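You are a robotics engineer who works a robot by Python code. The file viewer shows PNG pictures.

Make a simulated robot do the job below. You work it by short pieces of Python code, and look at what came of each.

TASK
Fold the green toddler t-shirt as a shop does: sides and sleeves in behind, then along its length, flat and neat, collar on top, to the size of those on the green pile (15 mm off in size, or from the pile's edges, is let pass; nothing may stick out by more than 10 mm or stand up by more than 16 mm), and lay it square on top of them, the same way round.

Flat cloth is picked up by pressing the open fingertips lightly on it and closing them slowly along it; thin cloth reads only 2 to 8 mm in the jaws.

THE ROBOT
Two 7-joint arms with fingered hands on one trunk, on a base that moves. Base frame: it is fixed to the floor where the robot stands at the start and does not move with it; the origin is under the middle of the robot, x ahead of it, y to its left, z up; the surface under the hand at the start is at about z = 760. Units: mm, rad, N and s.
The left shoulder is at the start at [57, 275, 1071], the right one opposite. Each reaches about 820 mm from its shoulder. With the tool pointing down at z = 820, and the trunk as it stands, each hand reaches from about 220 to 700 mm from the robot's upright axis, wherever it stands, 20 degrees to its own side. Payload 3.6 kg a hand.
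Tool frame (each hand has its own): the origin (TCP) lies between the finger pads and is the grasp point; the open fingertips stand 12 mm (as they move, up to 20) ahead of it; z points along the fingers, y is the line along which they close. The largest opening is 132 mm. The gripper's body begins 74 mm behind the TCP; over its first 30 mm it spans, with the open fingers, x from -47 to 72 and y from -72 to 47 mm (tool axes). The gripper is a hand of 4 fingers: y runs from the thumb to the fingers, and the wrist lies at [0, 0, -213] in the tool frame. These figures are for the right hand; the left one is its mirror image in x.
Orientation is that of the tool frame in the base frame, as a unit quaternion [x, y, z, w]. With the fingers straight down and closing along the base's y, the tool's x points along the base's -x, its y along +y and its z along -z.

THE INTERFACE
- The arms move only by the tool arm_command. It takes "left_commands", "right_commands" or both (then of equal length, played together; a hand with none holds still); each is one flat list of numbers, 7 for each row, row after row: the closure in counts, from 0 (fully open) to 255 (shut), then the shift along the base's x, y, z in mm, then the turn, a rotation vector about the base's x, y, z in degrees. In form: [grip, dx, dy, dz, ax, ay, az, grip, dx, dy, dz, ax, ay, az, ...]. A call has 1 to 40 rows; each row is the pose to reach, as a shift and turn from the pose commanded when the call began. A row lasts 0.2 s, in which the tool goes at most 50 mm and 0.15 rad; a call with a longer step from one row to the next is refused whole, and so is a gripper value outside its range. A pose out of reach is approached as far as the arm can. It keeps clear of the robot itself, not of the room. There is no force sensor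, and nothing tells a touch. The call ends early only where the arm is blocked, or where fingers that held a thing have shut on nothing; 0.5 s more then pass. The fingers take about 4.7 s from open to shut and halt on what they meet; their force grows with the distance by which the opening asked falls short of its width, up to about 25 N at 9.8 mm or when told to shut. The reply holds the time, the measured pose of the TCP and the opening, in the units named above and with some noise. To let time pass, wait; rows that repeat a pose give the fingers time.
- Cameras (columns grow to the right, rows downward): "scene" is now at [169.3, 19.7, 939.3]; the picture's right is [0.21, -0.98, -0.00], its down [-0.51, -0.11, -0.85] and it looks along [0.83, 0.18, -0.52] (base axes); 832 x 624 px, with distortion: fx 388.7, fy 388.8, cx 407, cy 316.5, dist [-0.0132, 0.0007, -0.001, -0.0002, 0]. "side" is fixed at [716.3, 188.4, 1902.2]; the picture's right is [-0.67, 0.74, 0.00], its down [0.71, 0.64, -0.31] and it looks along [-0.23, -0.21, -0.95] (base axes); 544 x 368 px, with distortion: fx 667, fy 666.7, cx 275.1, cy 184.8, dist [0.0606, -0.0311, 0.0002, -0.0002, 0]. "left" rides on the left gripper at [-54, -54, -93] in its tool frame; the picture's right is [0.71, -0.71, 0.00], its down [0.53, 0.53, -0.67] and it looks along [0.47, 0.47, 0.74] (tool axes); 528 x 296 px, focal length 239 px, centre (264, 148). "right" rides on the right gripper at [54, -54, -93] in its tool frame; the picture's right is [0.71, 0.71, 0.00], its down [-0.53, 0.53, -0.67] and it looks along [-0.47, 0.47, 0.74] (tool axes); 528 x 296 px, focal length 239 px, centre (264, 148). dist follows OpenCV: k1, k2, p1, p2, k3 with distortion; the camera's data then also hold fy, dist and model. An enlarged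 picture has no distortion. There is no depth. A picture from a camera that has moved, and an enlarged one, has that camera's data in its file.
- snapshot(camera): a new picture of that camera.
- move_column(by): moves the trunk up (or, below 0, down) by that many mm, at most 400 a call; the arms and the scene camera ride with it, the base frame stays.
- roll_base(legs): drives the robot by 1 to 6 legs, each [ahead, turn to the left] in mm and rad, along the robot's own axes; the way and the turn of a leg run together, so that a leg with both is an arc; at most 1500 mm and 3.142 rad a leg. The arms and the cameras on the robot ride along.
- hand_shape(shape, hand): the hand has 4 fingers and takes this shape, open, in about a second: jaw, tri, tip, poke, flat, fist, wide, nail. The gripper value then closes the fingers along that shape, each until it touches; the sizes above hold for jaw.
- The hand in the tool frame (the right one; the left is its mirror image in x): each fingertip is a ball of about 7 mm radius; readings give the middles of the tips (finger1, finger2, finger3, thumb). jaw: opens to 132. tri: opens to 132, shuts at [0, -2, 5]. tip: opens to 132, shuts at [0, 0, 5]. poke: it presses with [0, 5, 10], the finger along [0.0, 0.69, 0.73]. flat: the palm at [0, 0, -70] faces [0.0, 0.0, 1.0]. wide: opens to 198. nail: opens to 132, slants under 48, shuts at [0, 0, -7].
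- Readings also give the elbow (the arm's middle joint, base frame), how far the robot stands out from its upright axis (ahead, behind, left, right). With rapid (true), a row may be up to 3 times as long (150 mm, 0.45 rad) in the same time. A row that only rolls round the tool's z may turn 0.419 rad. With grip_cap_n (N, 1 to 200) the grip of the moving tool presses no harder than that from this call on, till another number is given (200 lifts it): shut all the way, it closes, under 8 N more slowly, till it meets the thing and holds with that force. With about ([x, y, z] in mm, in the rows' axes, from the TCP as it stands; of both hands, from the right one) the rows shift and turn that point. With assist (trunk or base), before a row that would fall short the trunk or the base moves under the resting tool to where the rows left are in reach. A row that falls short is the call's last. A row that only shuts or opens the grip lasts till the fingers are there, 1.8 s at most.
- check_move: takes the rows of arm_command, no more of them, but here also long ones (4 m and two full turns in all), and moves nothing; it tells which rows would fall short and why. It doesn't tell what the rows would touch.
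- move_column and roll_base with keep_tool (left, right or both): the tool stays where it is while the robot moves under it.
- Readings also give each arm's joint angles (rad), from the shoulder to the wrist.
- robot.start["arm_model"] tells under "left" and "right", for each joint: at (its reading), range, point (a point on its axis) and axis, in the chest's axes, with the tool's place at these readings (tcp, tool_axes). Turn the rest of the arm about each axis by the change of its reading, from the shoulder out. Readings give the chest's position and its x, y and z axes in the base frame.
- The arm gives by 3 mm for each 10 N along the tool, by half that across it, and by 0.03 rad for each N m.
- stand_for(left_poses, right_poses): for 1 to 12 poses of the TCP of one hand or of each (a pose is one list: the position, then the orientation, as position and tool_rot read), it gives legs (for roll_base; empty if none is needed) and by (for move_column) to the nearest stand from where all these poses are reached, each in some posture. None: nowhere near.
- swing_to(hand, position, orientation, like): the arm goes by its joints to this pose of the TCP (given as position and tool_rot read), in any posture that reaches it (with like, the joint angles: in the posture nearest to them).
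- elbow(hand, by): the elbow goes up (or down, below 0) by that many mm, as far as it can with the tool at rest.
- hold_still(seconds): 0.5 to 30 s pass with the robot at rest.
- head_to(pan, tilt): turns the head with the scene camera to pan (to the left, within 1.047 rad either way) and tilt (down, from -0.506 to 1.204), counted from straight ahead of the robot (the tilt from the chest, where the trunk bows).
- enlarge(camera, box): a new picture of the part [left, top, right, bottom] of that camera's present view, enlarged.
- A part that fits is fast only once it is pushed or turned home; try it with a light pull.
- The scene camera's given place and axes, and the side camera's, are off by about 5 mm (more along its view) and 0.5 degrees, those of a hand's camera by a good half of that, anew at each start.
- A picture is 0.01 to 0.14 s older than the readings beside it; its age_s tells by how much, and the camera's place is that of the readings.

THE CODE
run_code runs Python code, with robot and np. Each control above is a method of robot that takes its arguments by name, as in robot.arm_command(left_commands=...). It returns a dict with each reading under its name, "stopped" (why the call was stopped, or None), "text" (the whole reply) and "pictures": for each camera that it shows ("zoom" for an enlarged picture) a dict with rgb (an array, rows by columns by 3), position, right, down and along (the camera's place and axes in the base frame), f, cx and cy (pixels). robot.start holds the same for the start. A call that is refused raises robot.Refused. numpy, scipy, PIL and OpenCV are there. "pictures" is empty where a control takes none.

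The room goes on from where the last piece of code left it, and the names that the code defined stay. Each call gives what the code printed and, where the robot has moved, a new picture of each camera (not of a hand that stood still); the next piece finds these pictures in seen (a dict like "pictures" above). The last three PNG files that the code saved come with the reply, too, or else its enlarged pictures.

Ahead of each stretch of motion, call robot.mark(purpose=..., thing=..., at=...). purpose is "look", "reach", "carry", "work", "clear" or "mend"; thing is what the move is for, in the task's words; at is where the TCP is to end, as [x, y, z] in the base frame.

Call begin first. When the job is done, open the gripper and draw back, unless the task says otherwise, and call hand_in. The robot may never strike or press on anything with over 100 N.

Request:
begin()

```text
The code runs in /workdir/runs/start0.
time: 0.0
left_position: [436.0, 167.0, 1033.0]
left_tool_rot: [-0.001, 1.0, -0.004, 0.0]
left_finger_gap: 131.8
left_shape: jaw
left_fingertips: [[-73.2, 0.9, 5.1], [-0.3, 72.9, 5.0], [72.7, -0.3, 5.0], [-0.4, -72.4, 4.7]]
left_joint angles: [1.93, 1.018, -1.297, 1.751, -1.133, 1.689, -0.386]
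left_elbow: [303.1, 422.0, 1199.1]
right_position: [497.8, -181.8, 989.9]
right_tool_rot: [-0.002, 1.0, -0.001, 0.003]
right_finger_gap: 131.8
right_shape: jaw
right_fingertips: [[71.8, 0.4, 4.6], [-0.7, 71.4, 5.0], [-71.7, 0.2, 4.7], [-0.1, -73.1, 5.2]]
right_joint angles: [1.798, 0.937, -1.286, 1.559, 1.857, -1.691, -0.548]
right_elbow: [324.9, -411.0, 1162.0]
trunk travel left (down, up): [-324.0, 351.0]
robot x, y, heading: [-1.7, 2.7, -0.001]
stands out: [580.0, 260.0, 490.0, 480.0]
chest position: [17.6, 0.1, 1046.9]
chest axes: [[0.9968, 0.0, -0.0794], [0.0, 1.0, 0.0], [0.0794, 0.0, 0.9968]]
head pan, tilt: [0.213, 0.546]
at 0 s; pictures: scene, right, left, side
```

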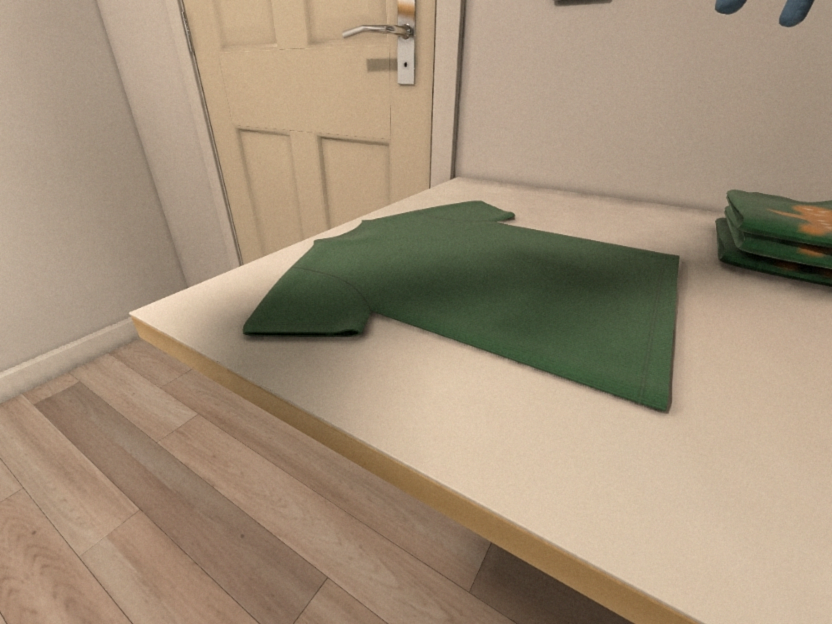

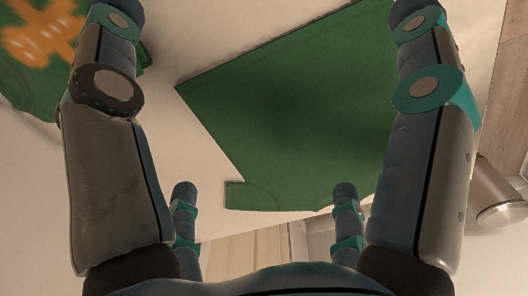

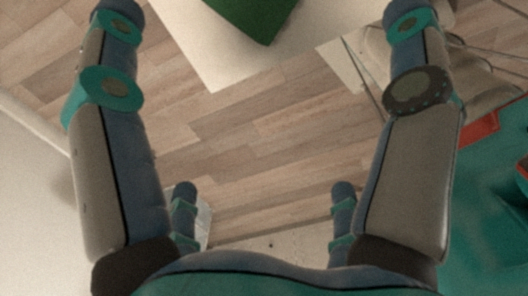

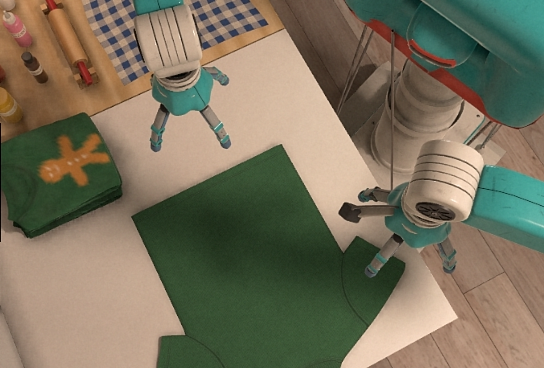

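```python
import numpy as np, cv2, json
from PIL import Image
S=robot.start
print(S.keys())
for k,v in S['pictures'].items():
    print(k,{a:(b if a!='rgb' else b.shape) for a,b in v.items()})
print(S['arm_model'])
for k,v in S['pictures'].items():
    im=Image.fromarray(v['rgb']); im.save(f'start_{k}.png')
im=Image.fromarray(S['pictures']['side']['rgb']).resize((1632,1104),Image.LANCZOS); im.save('side3.png')
```

```text
dict_keys(['stopped', 'text', 'time', 'left_position', 'left_tool_rot', 'left_finger_gap', 'left_shape', 'left_fingertips', 'left_joint angles', 'left_elbow', 'right_position', 'right_tool_rot', 'right_finger_gap', 'right_shape', 'right_fingertips', 'right_joint angles', 'right_elbow', 'trunk travel left (down, up)', 'robot x, y, heading', 'stands out', 'chest position', 'chest axes', 'head pan, tilt', 'pictures', 'arm_model'])
scene {'position': array([169.3,  19.7, 939.3]), 'right': array([ 2.119e-01, -9.773e-01, -2.000e-04]), 'down': array([-0.5081, -0.11  , -0.8542]), 'along': array([ 0.8348,  0.1811, -0.5199]), 'f': 388.7, 'cx': 407.0, 'cy': 316.5, 'fy': 388.8, 'dist': array([-0.0132,  0.0007, -0.001 , -0.0002,  0.    ]), 'model': 'radial', 'age_s': 0.041, 'rgb': (624, 832, 3)}
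right {'position': array([ 444.1, -236.1, 1082.7]), 'right': array([-0.7097,  0.7045, -0.002 ]), 'down': array([0.523 , 0.5287, 0.6686]), 'along': array([ 0.4721,  0.4735, -0.7436]), 'f': 239.3, 'cx': 264.0, 'cy': 148.0, 'age_s': 0.033, 'rgb': (296, 528, 3)}
left {'position': array([ 489.4,  113.5, 1127.2]), 'right': array([-0.7063, -0.7079,  0.0078]), 'down': array([-0.5252,  0.5315,  0.6646]), 'along': array([-0.4746,  0.4653, -0.7472]), 'f': 239.3, 'cx': 264.0, 'cy': 148.0, 'age_s': 0.035, 'rgb': (296, 528, 3)}
side {'position': array([ 716.3,  188.4, 1902.2]), 'right': array([-0.6715,  0.741 ,  0.    ]), 'down': array([ 0.7053,  0.6391, -0.3066]), 'along': array([-0.2272, -0.2059, -0.9518]), 'f': 667.0, 'cx': 275.1, 'cy': 184.8, 'fy': 666.7, 'dist': array([ 0.0606, -0.0311,  0.0002, -0.0002,  0.    ]), 'model': 'radial', 'age_s': 0.08, 'rgb': (368, 544, 3)}
{'left': {'at': [1.92981, 1.01718, -1.2973, 1.75004, -1.13185, 1.68913, -0.38607], 'range': [[-1.15192, 2.96706], [-0.40143, 2.56563], [-2.56563, 2.56563], [0.03491, 2.51327], [-2.86234, 2.86234], [-2.00713, 2.00713], [-3.00197, 3.00197]], 'point': [[18.8, 214.6, 1.4], [37.6, 274.6, 27.4], [103.6, 326.0, 69.3], [272.1, 421.8, 174.2], [328.4, 348.6, 202.7], [399.7, 168.7, 233.3], [404.1, 168.2, 178.5]], 'axis': [[0.0003, -0.9553, -0.2955], [-0.3522, -0.2767, 0.8941], [-0.7052, -0.5496, -0.4479], [0.5054, 0.0535, -0.8613], [-0.3637, 0.9183, -0.1564], [0.9231, 0.3778, 0.0717], [-0.0811, 0.0091, 0.9967]], 'slides': [False, False, False, False, False, False, False], 'tcp': [416.9, 166.8, 21.1], 'tool_axes': [[-0.9967, -0.0014, -0.0811], [-0.0007, 1.0, -0.0092], [0.0811, -0.0091, -0.9967]]}, 'right': {'at': [1.79821, 0.93742, -1.28561, 1.55945, 1.85686, -1.6907, -0.54751], 'range': [[-1.15192, 2.96706], [-0.40143, 2.56563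], [-2.56563, 2.56563], [0.03491, 2.51327], [-2.86234, 2.86234], [-2.00713, 2.00713], [-3.00197, 3.00197]], 'point': [[18.8, -214.6, 1.4], [38.4, -275.3, 25.0], [111.6, -323.5, 57.7], [296.9, -411.1, 138.7], [365.8, -348.0, 163.8], [464.0, -181.6, 195.4], [468.7, -181.7, 140.6]], 'axis': [[-0.0003, -0.9553, 0.2955], [0.2264, -0.2879, -0.9305], [0.7826, -0.515, 0.3498], [-0.3805, 0.0491, 0.9235], [0.5017, 0.8499, 0.1615], [0.8527, -0.5173, 0.0733], [0.0848, -0.0014, -0.9964]], 'slides': [False, False, False, False, False, False, False], 'tcp': [482.1, -181.9, -16.7], 'tool_axes': [[-0.9964, -0.0038, -0.0848], [-0.0037, 1.0, -0.0017], [0.0848, -0.0014, -0.9964]]}}
at 0 s; pictures: start_left.png, start_side.png, side3.png
```

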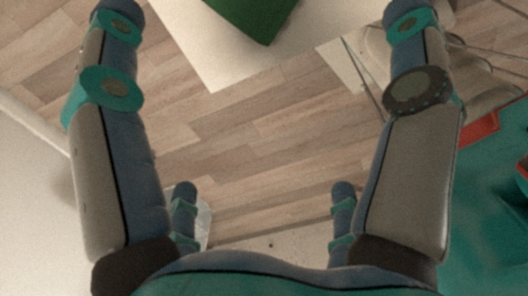

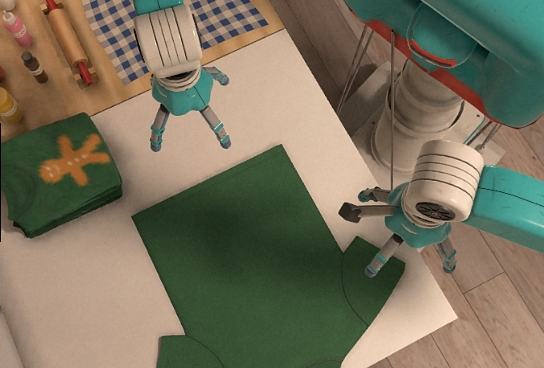

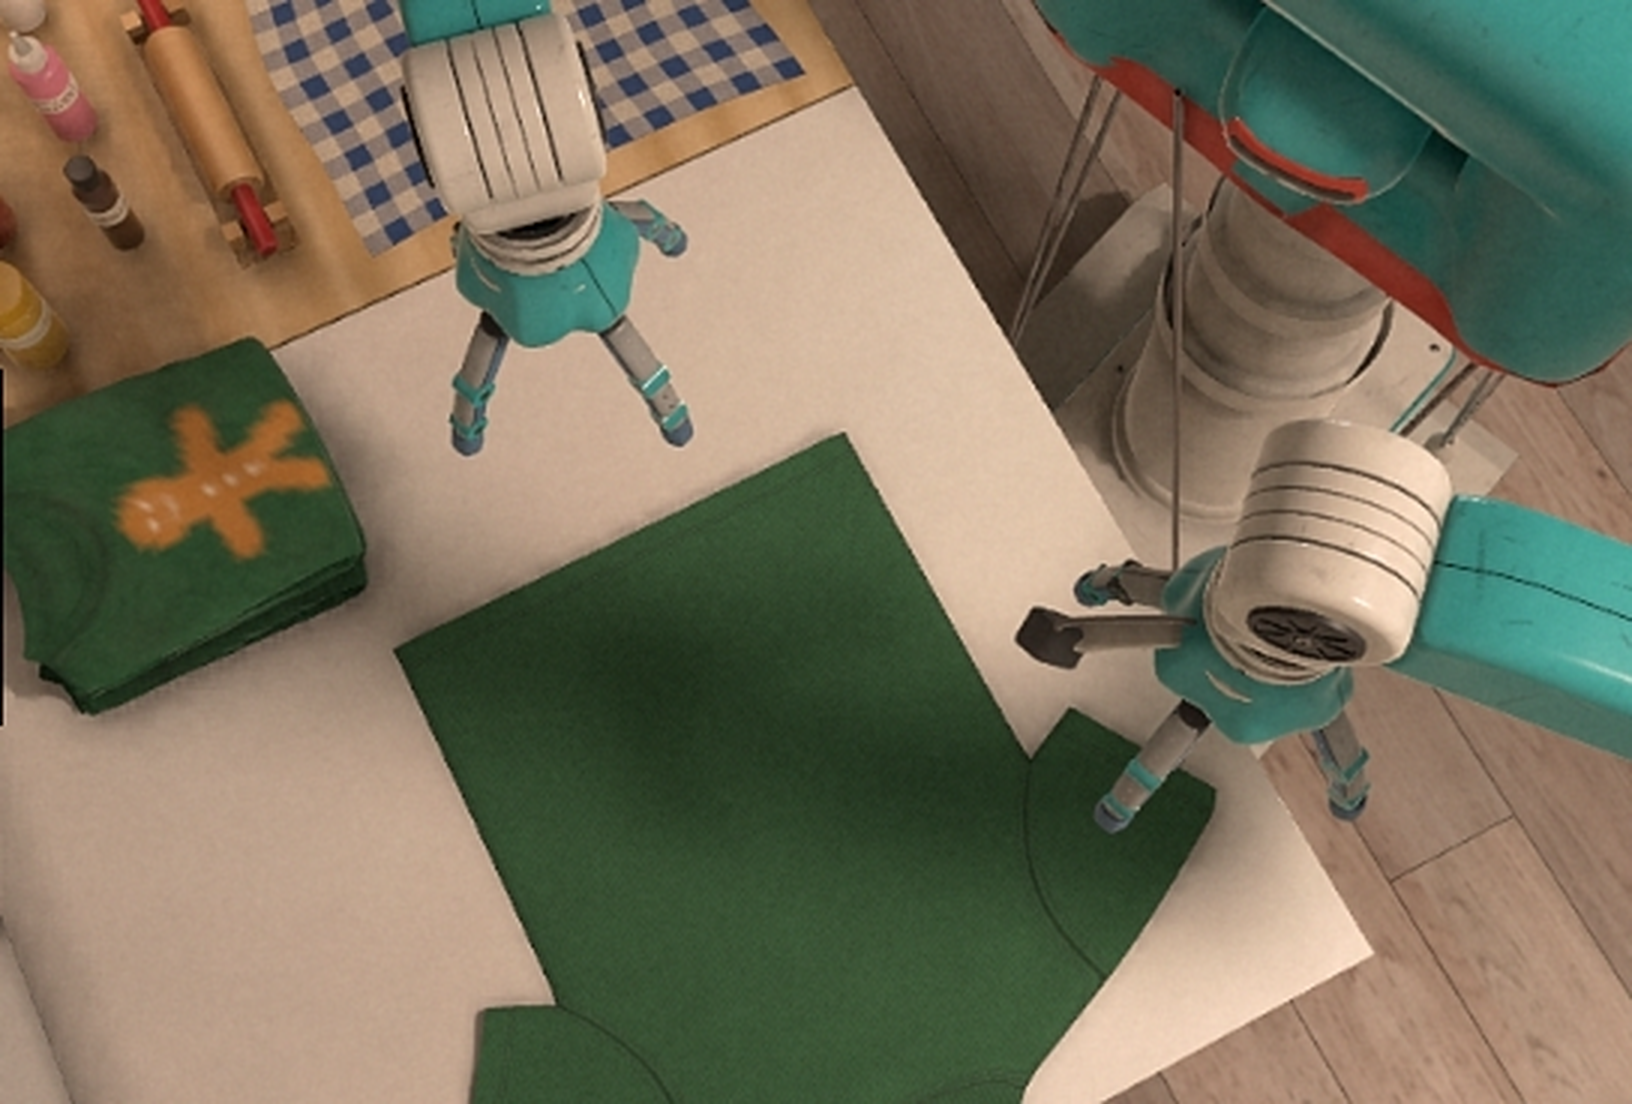

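```python
def proj(c,P):
    P=np.asarray(P,float); d=P-np.asarray(c['position'])
    x=d@np.asarray(c['right']); y=d@np.asarray(c['down']); z=d@np.asarray(c['along'])
    z=np.where(z<1e-3,np.nan,z)
    x=x/z;y=y/z
    if c.get('dist') is not None:
        k1,k2,p1,p2,k3=c['dist']; r2=x*x+y*y
        g=1+k1*r2+k2*r2*r2+k3*r2**3
        bad=r2>2.5
        x,y=x*g+2*p1*x*y+p2*(r2+2*x*x), y*g+p1*(r2+2*y*y)+2*p2*x*y
        x=np.where(bad,np.nan,x)
    return np.stack([c['f']*x+c['cx'],c.get('fy',c['f'])*y+c['cy']],-1)
def ray(c,uv):
    u,v=uv
    x=(u-c['cx'])/c['f']; y=(v-c['cy'])/c.get('fy',c['f'])
    if c.get('dist') is not None:
        K=np.array([[c['f'],0,c['cx']],[0,c.get('fy',c['f']),c['cy']],[0,0,1]])
        x,y=cv2.undistortPoints(np.array([[[u,v]]],float),K,np.asarray(c['dist'],float))[0,0]
    d=x*np.asarray(c['right'])+y*np.asarray(c['down'])+np.asarray(c['along'])
    return d/np.linalg.norm(d)
def bp(c,uv,z=760):
    d=ray(c,uv); p=np.asarray(c['position']); return p+d*(z-p[2])/d[2]
def tri(obs):
    A=np.zeros((3,3));b=np.zeros(3)
    for c,uv in obs:
        d=ray(c,uv);M=np.eye(3)-np.outer(d,d);A+=M;b+=M@np.asarray(c['position'])
    P=np.linalg.solve(A,b)
    return P,[float(np.linalg.norm(np.cross(ray(c,uv),P-np.asarray(c['position'])))) for c,uv in obs]
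def top(c,z=760,x=(150,950),y=(-550,450),s=1.2,grid=50):
    # picture: up = +x, left = +y
    H=int((x[1]-x[0])*s);W=int((y[1]-y[0])*s)
    X=x[1]-np.arange(H)/s; Y=y[1]-np.arange(W)/s
    XX,YY=np.meshgrid(X,Y,indexing='ij')
    uv=proj(c,np.stack([XX,YY,np.full_like(XX,z)],-1))
    uv=np.nan_to_num(uv,nan=-100).astype(np.float32)
    im=cv2.remap(np.ascontiguousarray(c['rgb']),uv[...,0],uv[...,1],cv2.INTER_CUBIC)
    if grid:
        ov=im.copy()
        for gx in range(int(np.ceil(x[0]/grid))*grid,x[1],grid):
            r=int((x[1]-gx)*s); cv2.line(ov,(0,r),(W,r),(255,255,0),1); cv2.putText(im,str(gx),(2,r-2),0,0.4,(255,0,0),1);cv2.putText(ov,str(gx),(2,r-2),0,0.4,(255,0,0),1)
        for gy in range(int(np.ceil(y[0]/grid))*grid,y[1],grid):
            q=int((y[1]-gy)*s); cv2.line(ov,(q,0),(q,H),(255,255,0),1); cv2.putText(im,str(gy),(q+2,12),0,0.4,(255,0,0),1);cv2.putText(ov,str(gy),(q+2,12),0,0.4,(255,0,0),1)
        im=cv2.addWeighted(im,0.75,ov,0.25,0)
    return im
def save(n,a): Image.fromarray(a).save(n)
P0=S['pictures']
save('t_side.png',top(P0['side']));save('t_scene.png',top(P0['scene']));save('t_right.png',top(P0['right']))
```

```text
at 0 s; pictures: t_side.png, t_scene.png, t_right.png
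```

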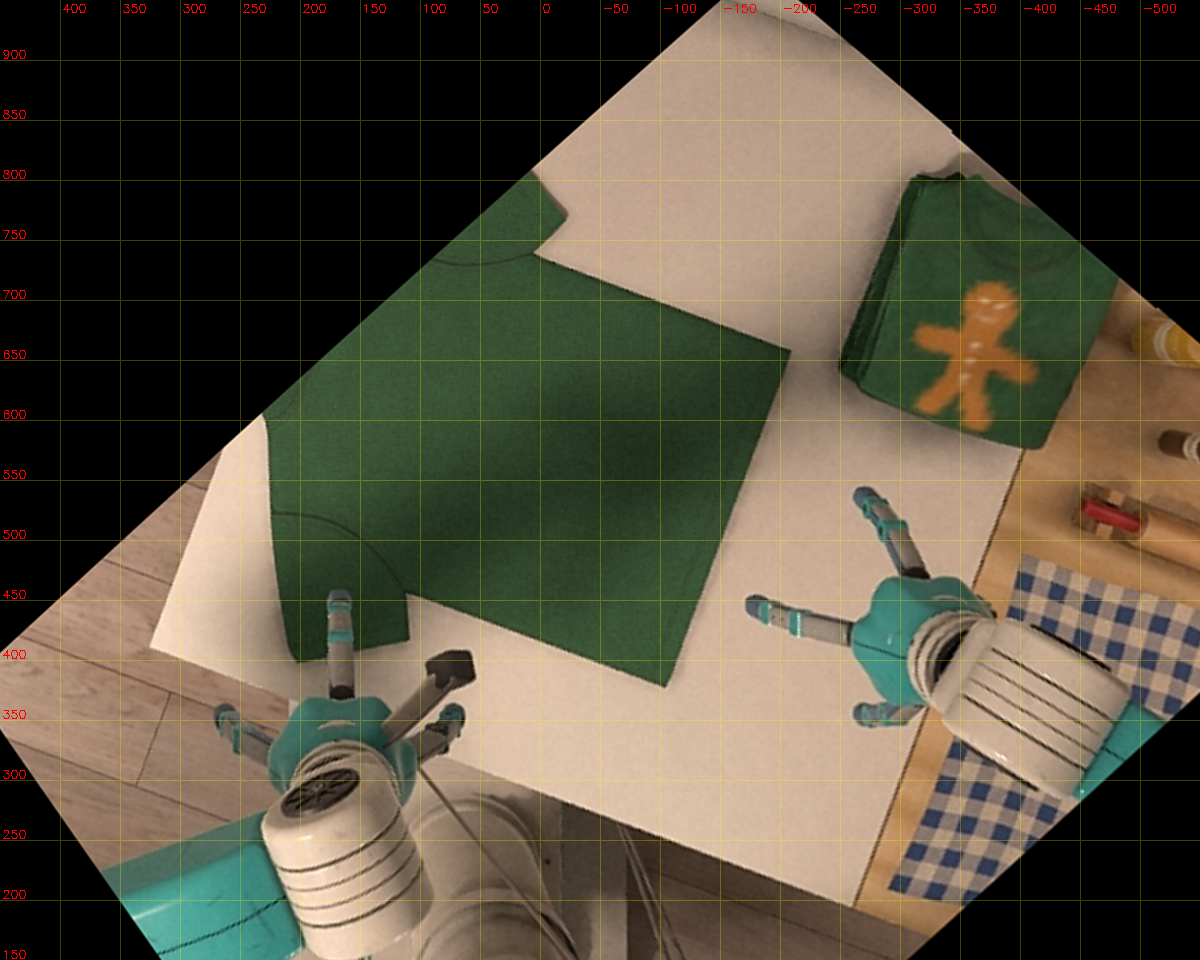

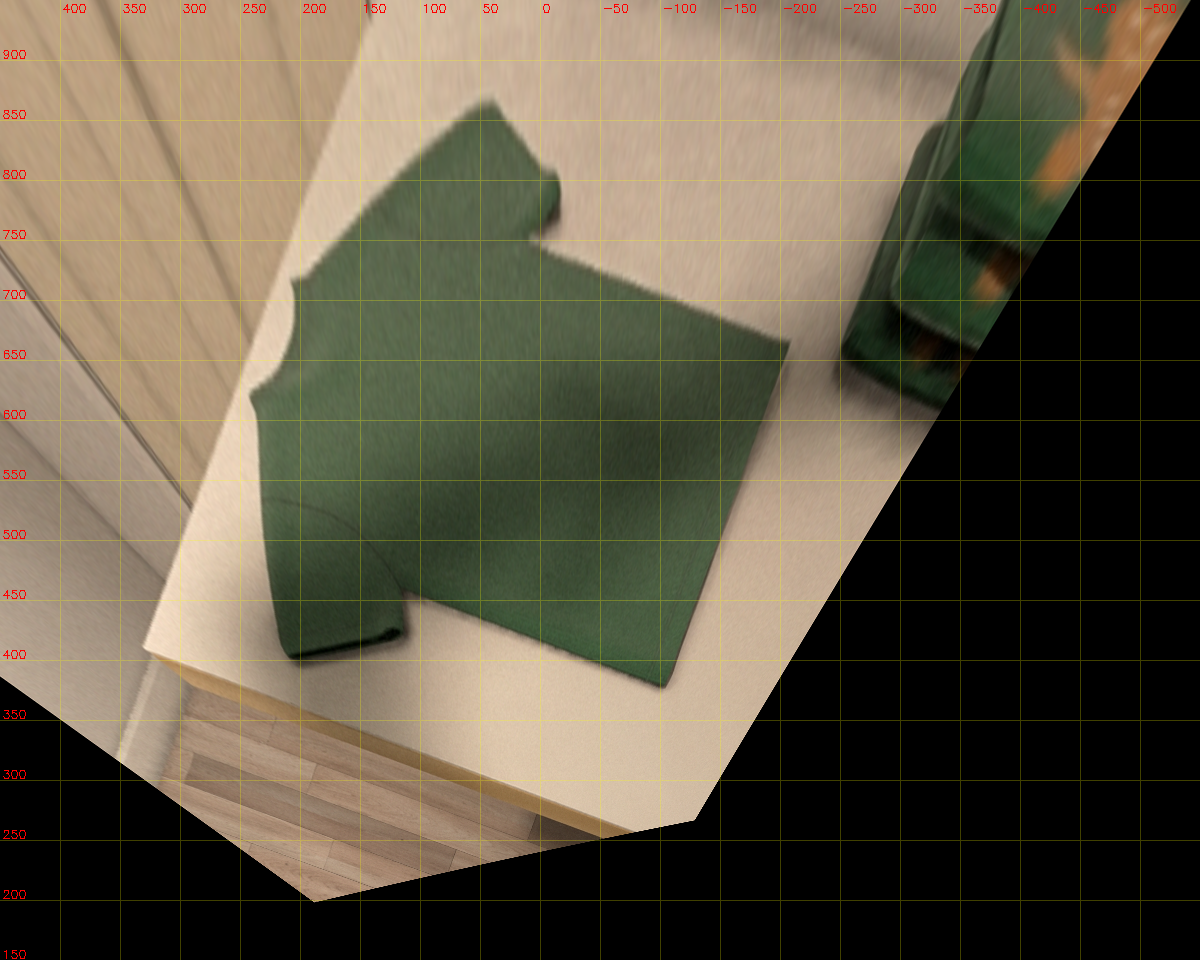

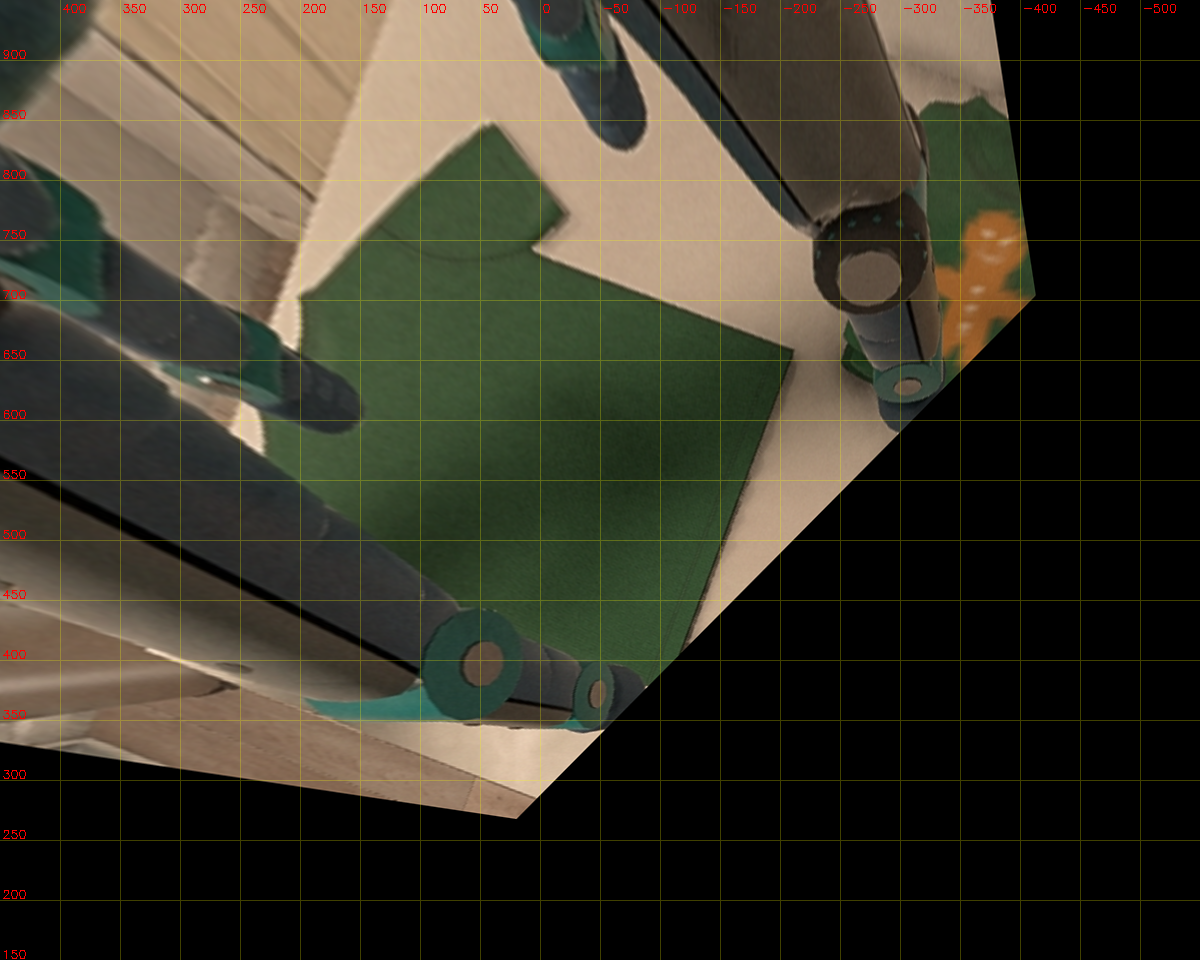

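```python
z1=robot.enlarge(camera='side',box=[0,95,160,255])['pictures']['zoom']
z2=robot.enlarge(camera='scene',box=[660,160,832,310])['pictures']['zoom']
z3=robot.enlarge(camera='scene',box=[220,180,540,360])['pictures']['zoom']
for z in (z1,z2,z3): print({a:(b if a!='rgb' else b.shape) for a,b in z.items()})
```

```text
{'position': array([ 716.3,  188.4, 1902.2]), 'right': array([-0.6715,  0.741 ,  0.    ]), 'down': array([ 0.7053,  0.6391, -0.3066]), 'along': array([-0.2272, -0.2059, -0.9518]), 'f': 1551.4, 'cx': 633.5, 'cy': 208.2, 'age_s': 0.08, 'rgb': (371, 544, 3)}
{'position': array([169.3,  19.7, 939.3]), 'right': array([ 2.119e-01, -9.773e-01, -2.000e-04]), 'down': array([-0.5081, -0.11  , -0.8542]), 'along': array([ 0.8348,  0.1811, -0.5199]), 'f': 1599.4, 'cx': -970.0, 'cy': 652.4, 'age_s': 0.041, 'rgb': (627, 832, 3)}
{'position': array([169.3,  19.7, 939.3]), 'right': array([ 2.119e-01, -9.773e-01, -2.000e-04]), 'down': array([-0.5081, -0.11  , -0.8542]), 'along': array([ 0.8348,  0.1811, -0.5199]), 'f': 1007.1, 'cx': 486.3, 'cy': 434.1, 'age_s': 0.041, 'rgb': (627, 832, 3)}
at 0 s; pictures: 002_zoom.png, 003_zoom.png, 004_zoom.png
```

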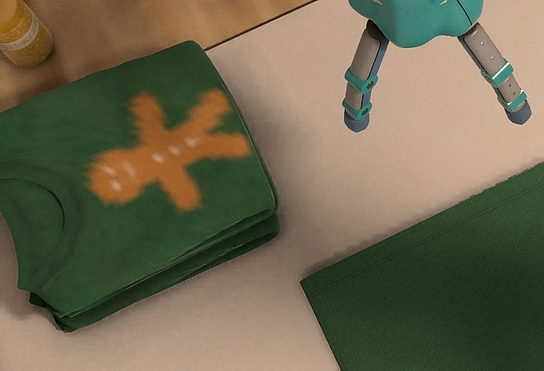

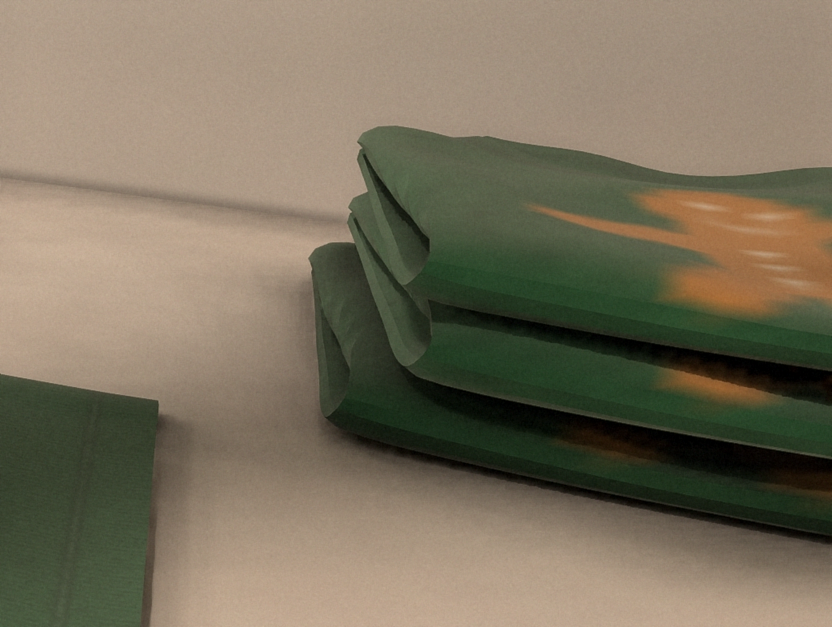

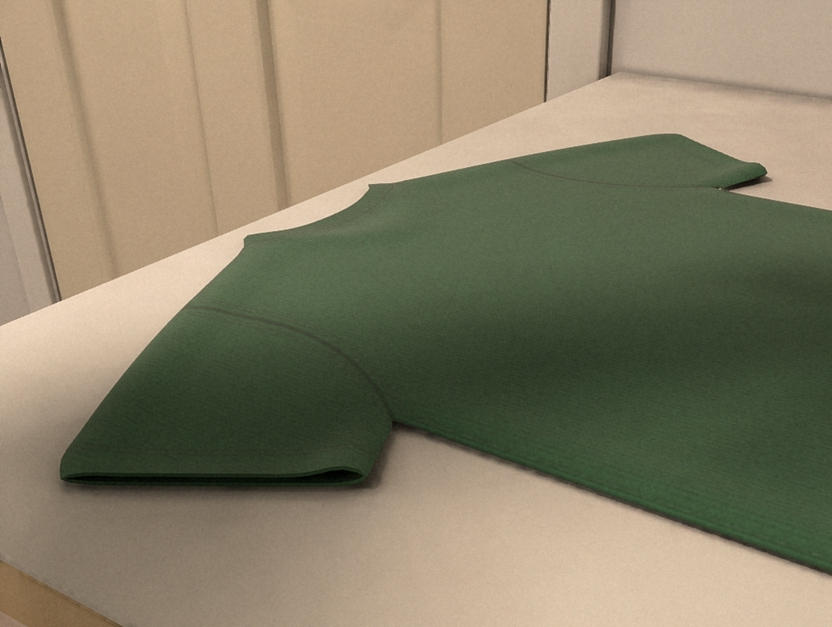

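```python
robot.mark(purpose='look',thing='green pile',at=[497.8,-181.8,989.9])
r=robot.head_to(pan=-0.5,tilt=0.35)
print(r['text'])
c1=robot.snapshot(camera='scene')['pictures']['scene']
print({a:(b if a!='rgb' else b.shape) for a,b in c1.items()})
uv=proj(c1,[700,-330,800]);print(uv)
zp=robot.enlarge(camera='scene',box=[int(uv[0]-110),int(uv[1]-80),int(uv[0]+110),int(uv[1]+85)])['pictures']['zoom']
```

```text
time: 1.5
left_position: [436.1, 166.7, 1033.1]
left_tool_rot: [-0.001, 1.0, -0.004, 0.0]
left_finger_gap: 131.8
left_shape: jaw
left_fingertips: [[-73.2, 0.9, 5.1], [-0.3, 72.9, 5.0], [72.7, -0.3, 5.0], [-0.4, -72.4, 4.7]]
left_joint angles: [1.93, 1.016, -1.297, 1.749, -1.131, 1.689, -0.386]
left_elbow: [302.7, 421.0, 1199.1]
right_position: [497.9, -182.1, 989.9]
right_tool_rot: [-0.002, 1.0, -0.001, 0.002]
right_finger_gap: 131.8
right_shape: jaw
right_fingertips: [[71.8, 0.4, 4.6], [-0.7, 71.4, 5.0], [-71.7, 0.2, 4.7], [-0.1, -73.1, 5.2]]
right_joint angles: [1.798, 0.937, -1.285, 1.559, 1.857, -1.691, -0.548]
right_elbow: [324.9, -411.0, 1162.0]
trunk travel left (down, up): [-324.0, 351.0]
robot x, y, heading: [-1.7, 2.7, -0.001]
stands out: [580.0, 260.0, 490.0, 480.0]
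chest position: [17.6, 0.1, 1046.9]
chest axes: [[0.9968, 0.0, -0.0794], [0.0, 1.0, 0.0], [0.0794, 0.0, 0.9968]]
head pan, tilt: [-0.499, 0.351]
{'position': array([163.1, -46.3, 957.9]), 'right': array([-4.793e-01, -8.777e-01,  5.000e-04]), 'down': array([-0.3022,  0.1645, -0.939 ]), 'along': array([ 0.824 , -0.4502, -0.344 ]), 'f': 388.7, 'cx': 407.0, 'cy': 316.5, 'fy': 388.8, 'dist': array([-0.0132,  0.0007, -0.001 , -0.0002,  0.    ]), 'model': 'radial', 'age_s': 0.016, 'rgb': (624, 832, 3)}
[401.76286037 278.72974676]
at 1 s; pictures: scene, side, 007_zoom.png
```

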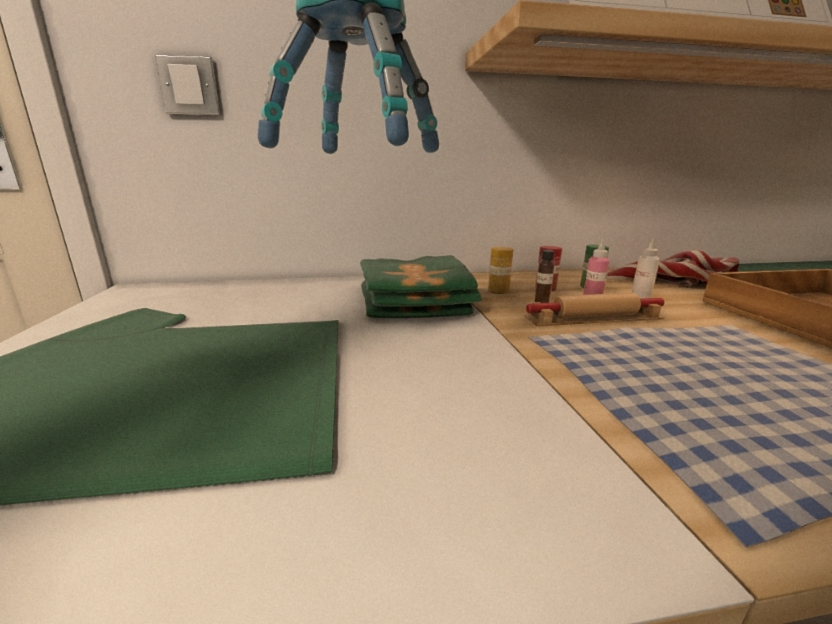

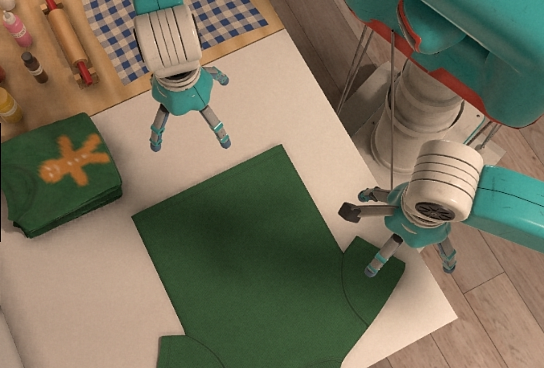

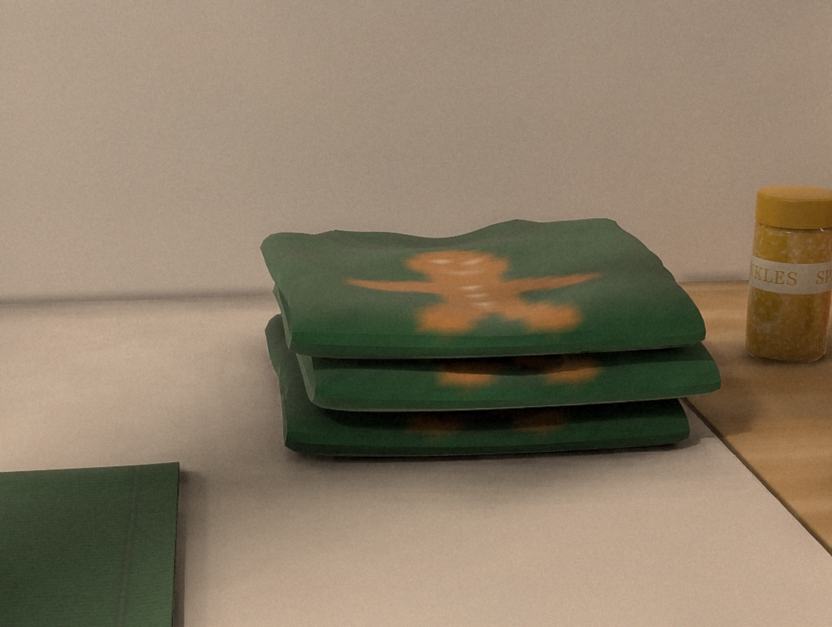

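```python
sd=P0['side']; sc0=P0['scene']
TH=np.radians(-20.2)
U=np.array([np.cos(TH),np.sin(TH),0]);V=np.array([-np.sin(TH),np.cos(TH),0]);Z=np.array([0,0,1.])
def T(P): P=np.asarray(P,float); return np.stack([P@U,P@V,P[...,2]],-1)
def B(p): p=np.asarray(p,float); return p[...,0:1]*U+p[...,1:2]*V+p[...,2:3]*Z
np.set_printoptions(precision=1,suppress=True)
for n,o in dict(larm=[(z1,(190,210)),(zp,(347,282)),(z2,(528,207))],rarm=[(z1,(142,92)),(zp,(602,274))],
  b1=[(z1,(159,157)),(zp,(477,288)),(z2,(765,254))],b3=[(z1,(192,142)),(zp,(480,303)),(z2,(785,283))],
  collarL=[(z1,(19,288)),(zp,(335,230)),(z2,(486,137))],shL=[(z1,(62,317)),(zp,(262,245)),(z2,(358,142))],
  nearR=[(z1,(197,42)),(zp,(705,328))],nearL=[(z1,(277,207)),(zp,(289,345)),(z2,(428,262))],
  hemfar=[(z1,(301,281)),(zp,(179,462)),(z2,(159,401))],
  hemnear=[(sd,(281.7,144.3)),(c1,(333,472)),(sc0,(669,410))],
  tabcorner=[(sd,(457,317.7)),(sc0,(129,313))],
  boardcorner=[(sd,(285,28.7)),(c1,(754,600))],
  ).items():
    P,e=tri(o);print(n,T(P),np.array(e))
def topT(c,z=760,u=(250,1000),v=(-300,500),s=1.3,grid=50):
    H=int((u[1]-u[0])*s);W=int((v[1]-v[0])*s)
    X=u[1]-np.arange(H)/s; Y=v[1]-np.arange(W)/s
    XX,YY=np.meshgrid(X,Y,indexing='ij')
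    uv=proj(c,B(np.stack([XX,YY,np.full_like(XX,z)],-1)))
    uv=np.nan_to_num(uv,nan=-100).astype(np.float32)
    im=cv2.remap(np.ascontiguousarray(c['rgb']),uv[...,0],uv[...,1],cv2.INTER_CUBIC)
    if grid:
        ov=im.copy()
        for gx in range(int(np.ceil(u[0]/grid))*grid,u[1],grid):
            r=int(round((u[1]-gx)*s)); cv2.line(ov,(0,r),(W,r),(255,255,0),1)
            for q in (im,ov): cv2.putText(q,str(gx),(2,r-2),0,0.4,(255,0,0),1)
        for gy in range(int(np.ceil(v[0]/grid))*grid,v[1],grid):
            r=int(round((v[1]-gy)*s)); cv2.line(ov,(r,0),(r,H),(255,255,0),1)
            for q in (im,ov): cv2.putText(q,str(gy),(r+2,12),0,0.4,(255,0,0),1)
        im=cv2.addWeighted(im,0.78,ov,0.22,0)
    return im
save('a.png',topT(z1,z=822,u=(620,920),v=(-240,40),s=3,grid=20))
save('b.png',topT(sd,z=762))
```

```text
larm [734.4 -34.1 819. ] [0.4 1.8 2. ]
rarm [ 730.  -136.5  821.5] [0.2 0.2]
b1 [739.6 -86.1 813.3] [0.2 2.4 2.5]
b3 [713.2 -84.4 813.6] [1.2 2.2 2.8]
collarL [868.2 -40.2 811.7] [0.1 2.3 2.3]
shL [848.7  -5.3 809.8] [0.8 2.2 2.5]
nearR [ 678.1 -161.8  811.7] [1.4 1.4]
nearL [677.1  -8.9 812.9] [0.6 0.6 0.3]
hemfar [688.   33.7 764.1] [0.1 1.7 1.7]
hemnear [390.5  33.2 762.2] [2.  1.4 0.8]
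tabcorner [272.3 448.7 759.8] [2.3 2.3]
boardcorner [ 271.7 -175.6  760.5] [0.9 0.9]
at 1 s; pictures: a.png, b.png
```

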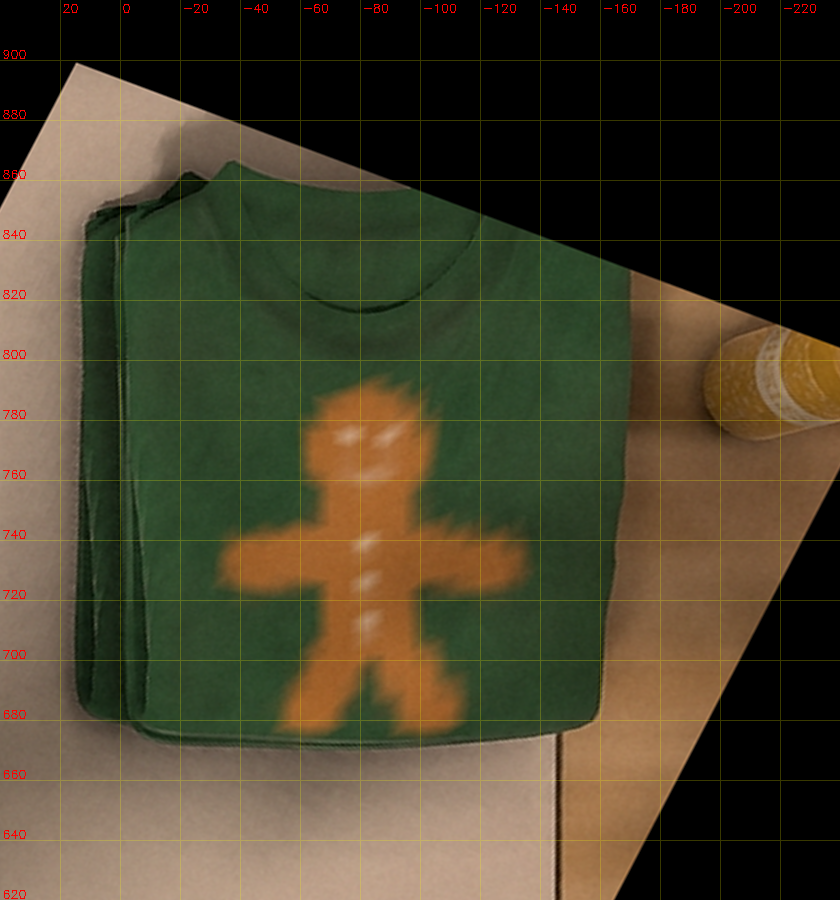

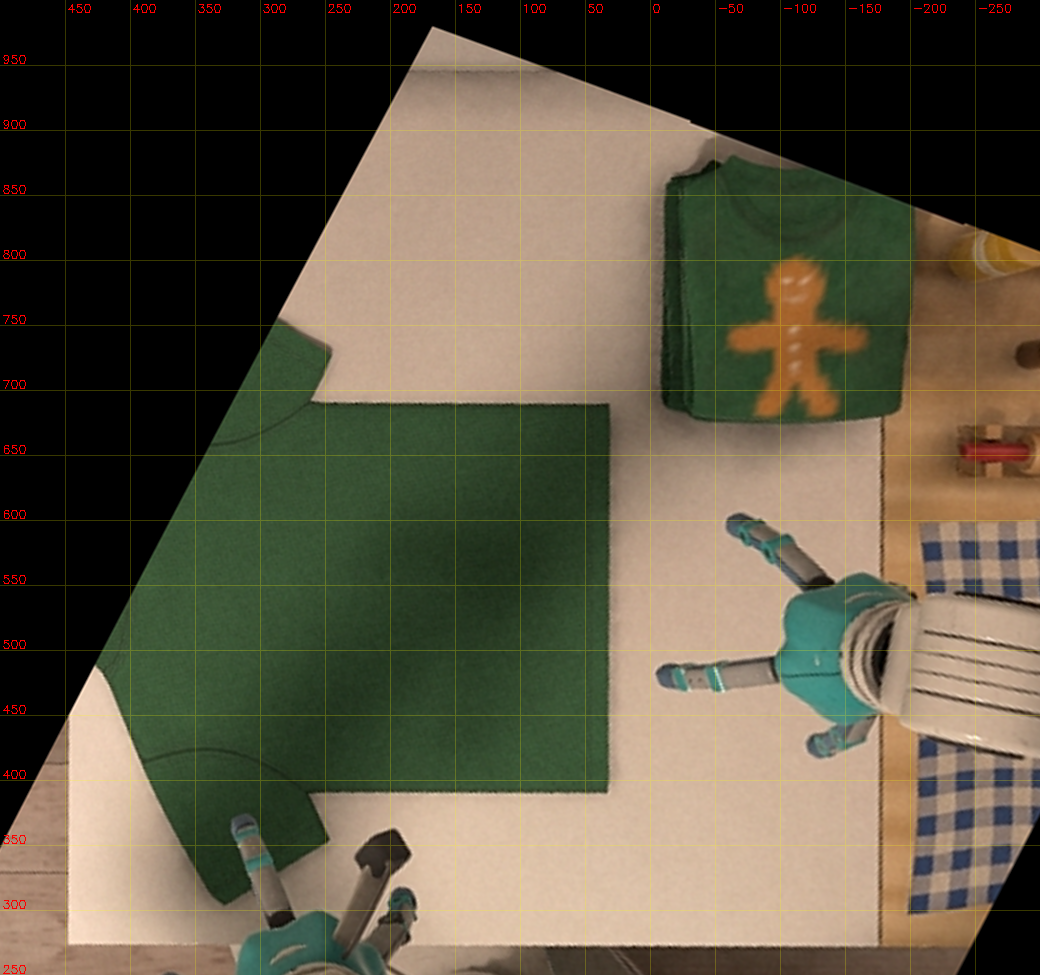

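```python
def bpu(c,uv,u):
    d=ray(c,uv);p=np.asarray(c['position']);return T(p+d*(u-p@U)/(d@U))
print('shelf back-left bottom',bpu(c1,(467,70),947),'switch',bpu(c1,(187,85),947))
for uu in (700,750,800):print('shelf front-left',bpu(c1,(522,28),uu))
zz=robot.enlarge(camera='side',box=[300,0,544,200])['pictures']['zoom']
zl=robot.enlarge(camera='left',box=[280,0,528,296])['pictures']['zoom']
from scipy.spatial.transform import Rotation as Rot
def ori(yaw=0,lean_u=0,lean_v=0):
    # fingers down, tool y along table direction (yaw from +v, ccw); lean_u>0: fingers point to +u ; lean_v>0: fingers point to +v
    R0=Rot.from_matrix(np.array([-U,V,-Z]).T)
    return Rot.from_rotvec(-V*np.radians(lean_u)+U*np.radians(lean_v))*Rot.from_rotvec(Z*np.radians(yaw))*R0
def pose(p,R): return list(B(p))+list(R.as_quat())
print(ori(0,30).apply([0,0,1])@np.array([U,V,Z]).T,ori(0,0,30).apply([0,0,1])@np.array([U,V,Z]).T)
r=robot.stand_for(left_poses=[pose([320,315,770],ori(-90)),pose([765,315,770],ori(-90))],right_poses=[pose([400,45,770],ori(90)),pose([680,45,770],ori(90))])
print(r)
```

```text
shelf back-left bottom [ 947.  -211.1 1133.6] switch [ 947.   266.1 1097.5]
shelf front-left [ 700.  -206.3 1124.3]
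shelf front-left [ 750.  -226.9 1140. ]
shelf front-left [ 800.  -247.5 1155.7]
[ 0.5 -0.  -0.9] [ 0.   0.5 -0.9]
{'stopped': None, 'text': 'legs: None\nby: None', 'legs': None, 'by': None, 'pictures': {}}
at 1 s; pictures: scene, side, 009_zoom.png, 010_zoom.png
```

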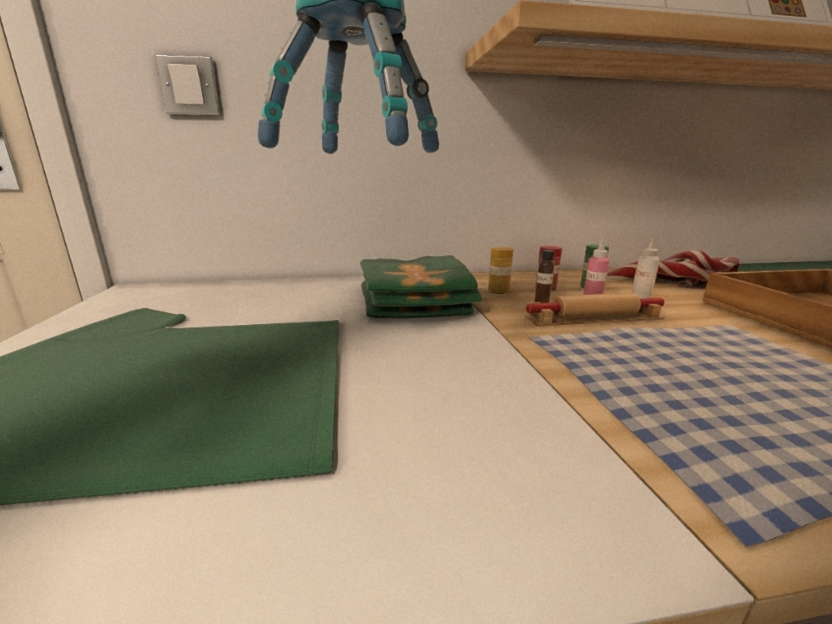

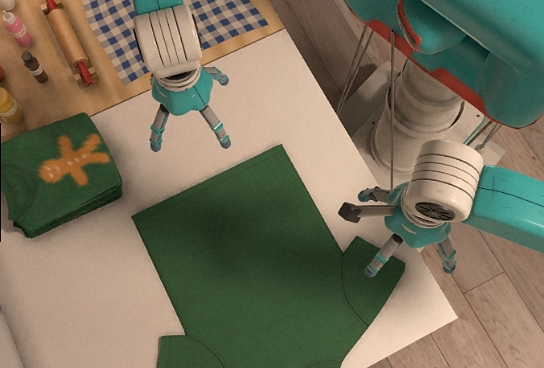

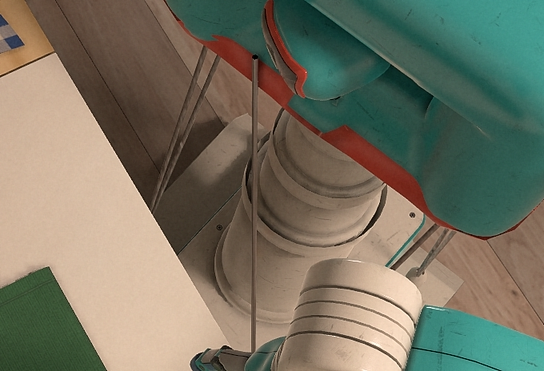

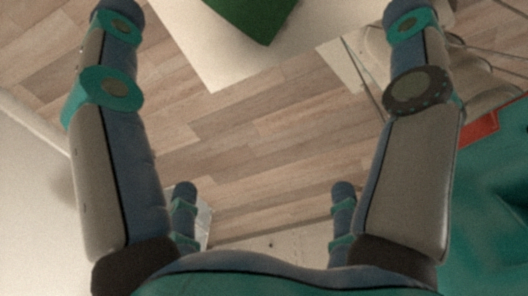

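```python
from scipy.optimize import least_squares
AM=S['arm_model']
def fk(h,q):
    m=AM[h]; R=np.eye(3);t=np.zeros(3); pts=[]
    for i in range(7):
        p=np.array(m['point'][i]);a=np.array(m['axis'][i]);a=a/np.linalg.norm(a)
        pts.append(R@p+t)
        Ri=Rot.from_rotvec(a*(q[i]-m['at'][i])).as_matrix()
        t=R@(p-Ri@p)+t;R=R@Ri
    return R@np.array(m['tcp'])+t,R@np.array(m['tool_axes']).T,np.array(pts)
for z in (650,700,760,820,880):
    print(z,[bp(sd,uv,z)[:2] for uv in [(393,31),(366,27),(348,18),(412,57),(490,125)]])
for z in (700,760,820,880): print(z,[bp(P0['left'],uv,z)[:2] for uv in [(460,120),(497,110),(497,130),(470,143),(519,177)]])
print(robot.check_move.__doc__)
cur=S
def rows_to(h,poses,grip=0,ref=None):
    ref=ref or cur
    p0=np.array(ref[h+'_position']);R0=Rot.from_quat(ref[h+'_tool_rot'])
    out=[]
    for p,R in poses: out+=[grip,*(np.asarray(p)-p0),*np.degrees((R*R0.inv()).as_rotvec())]
    return [float(x) for x in out]
def virt(pT,R,stand):
    # pose in table frame as seen from a robot standing at stand=(u,v,heading deg in table frame) -> equivalent pose for the robot where it is now
    a=np.radians(stand[2])+TH
    Rz=Rot.from_rotvec([0,0,-a]); o=B([stand[0],stand[1],0])
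    return Rz.apply(B(pT)-o),Rz*R
st=(60,200,0)
for h,p,R in [('left',[320,315,770],ori(-90)),('left',[320,315,770],ori(90)),('left',[765,315,770],ori(-90,25)),('left',[765,315,770],ori(90,25)),('right',[400,45,770],ori(90)),('right',[400,45,770],ori(-90)),('right',[680,45,770],ori(90)),('right',[680,45,770],ori(-90))]:
    r=robot.check_move(**{h+'_commands':rows_to(h,[virt(p,R,st)])});print(h,p,r['text'])
```

```text
650 [array([  -4.4, -127.4]), array([  26.4, -176. ]), array([  35.4, -218.5]), array([ 16.7, -58.9]), array([ 32.1, 153.7])]
700 [array([  24.3, -114.8]), array([  53.9, -161.5]), array([  62.6, -202.3]), array([ 44.7, -49.1]), array([ 59.4, 155.1])]
760 [array([ 58.9, -99.6]), array([  87., -144.]), array([  95.2, -182.8]), array([ 78.2, -37.2]), array([ 92.2, 156.8])]
820 [array([ 93.4, -84.5]), array([ 120. , -126.6]), array([ 127.8, -163.3]), array([111.7, -25.4]), array([125. , 158.4])]
880 [array([127.9, -69.4]), array([ 153.1, -109.1]), array([ 160.4, -143.8]), array([145.2, -13.5]), array([157.8, 160.1])]
700 [array([-28.1,  21.3]), array([-56. , -42.4]), array([-118.1,  -29.3]), array([-117.5,   25.6]), array([-348.3,  -32.3])]
760 [array([44.6, 34.2]), array([ 20.6, -20.5]), array([-32.8,  -9.2]), array([-32.2,  38. ]), array([-230.6,  -11.8])]
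820 [array([117.2,  47.2]), array([97.2,  1.4]), array([52.6, 10.8]), array([53. , 50.3]), array([-113. ,    8.7])]
880 [array([189.9,  60.1]), array([173.8,  23.3]), array([137.9,  30.9]), array([138.2,  62.6]), array([ 4.7, 29.2])]
None
left [320, 315, 770] every row is in reach
left fingertips at the last pose, as now bent (base frame): [[259.0, 42.0, 767.0], [332.0, 115.0, 766.0], [259.0, 188.0, 766.0], [186.0, 115.0, 766.0]]
left [320, 315, 770] every row is in reach
left fingertips at the last pose, as now bent (base frame): [[259.0, 188.0, 767.0], [186.0, 115.0, 766.0], [259.0, 42.0, 766.0], [332.0, 115.0, 766.0]]
left [765, 315, 770] every row is in reach
left fingertips at the last pose, as now bent (base frame): [[706.0, 42.0, 767.0], [772.0, 115.0, 798.0], [706.0, 188.0, 767.0], [640.0, 115.0, 736.0]]
left [765, 315, 770] every row is in reach
left fingertips at the last pose, as now bent (base frame): [[706.0, 188.0, 767.0], [640.0, 115.0, 736.0], [706.0, 42.0, 767.0], [772.0, 115.0, 798.0]]
right [400, 45, 770] every row is in reach
right fingertips at the last pose, as now bent (base frame): [[339.0, -227.0, 767.0], [267.0, -155.0, 767.0], [339.0, -83.0, 767.0], [412.0, -155.0, 767.0]]
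right [400, 45, 770] every row is in reach
right fingertips at the last pose, as now bent (base frame): [[339.0, -83.0, 767.0], [411.0, -155.0, 767.0], [339.0, -227.0, 767.0], [266.0, -155.0, 767.0]]
right [680, 45, 770] every row is in reach
right fingertips at the last pose, as now bent (base frame): [[619.0, -227.0, 767.0], [547.0, -155.0, 767.0], [619.0, -83.0, 767.0], [692.0, -155.0, 767.0]]
right [680, 45, 770] every row is in reach
right fingertips at the last pose, as now bent (base frame): [[619.0, -83.0, 767.0], [691.0, -155.0, 767.0], [619.0, -227.0, 767.0], [546.0, -155.0, 767.0]]
at 1 s; pictures: scene, side
```

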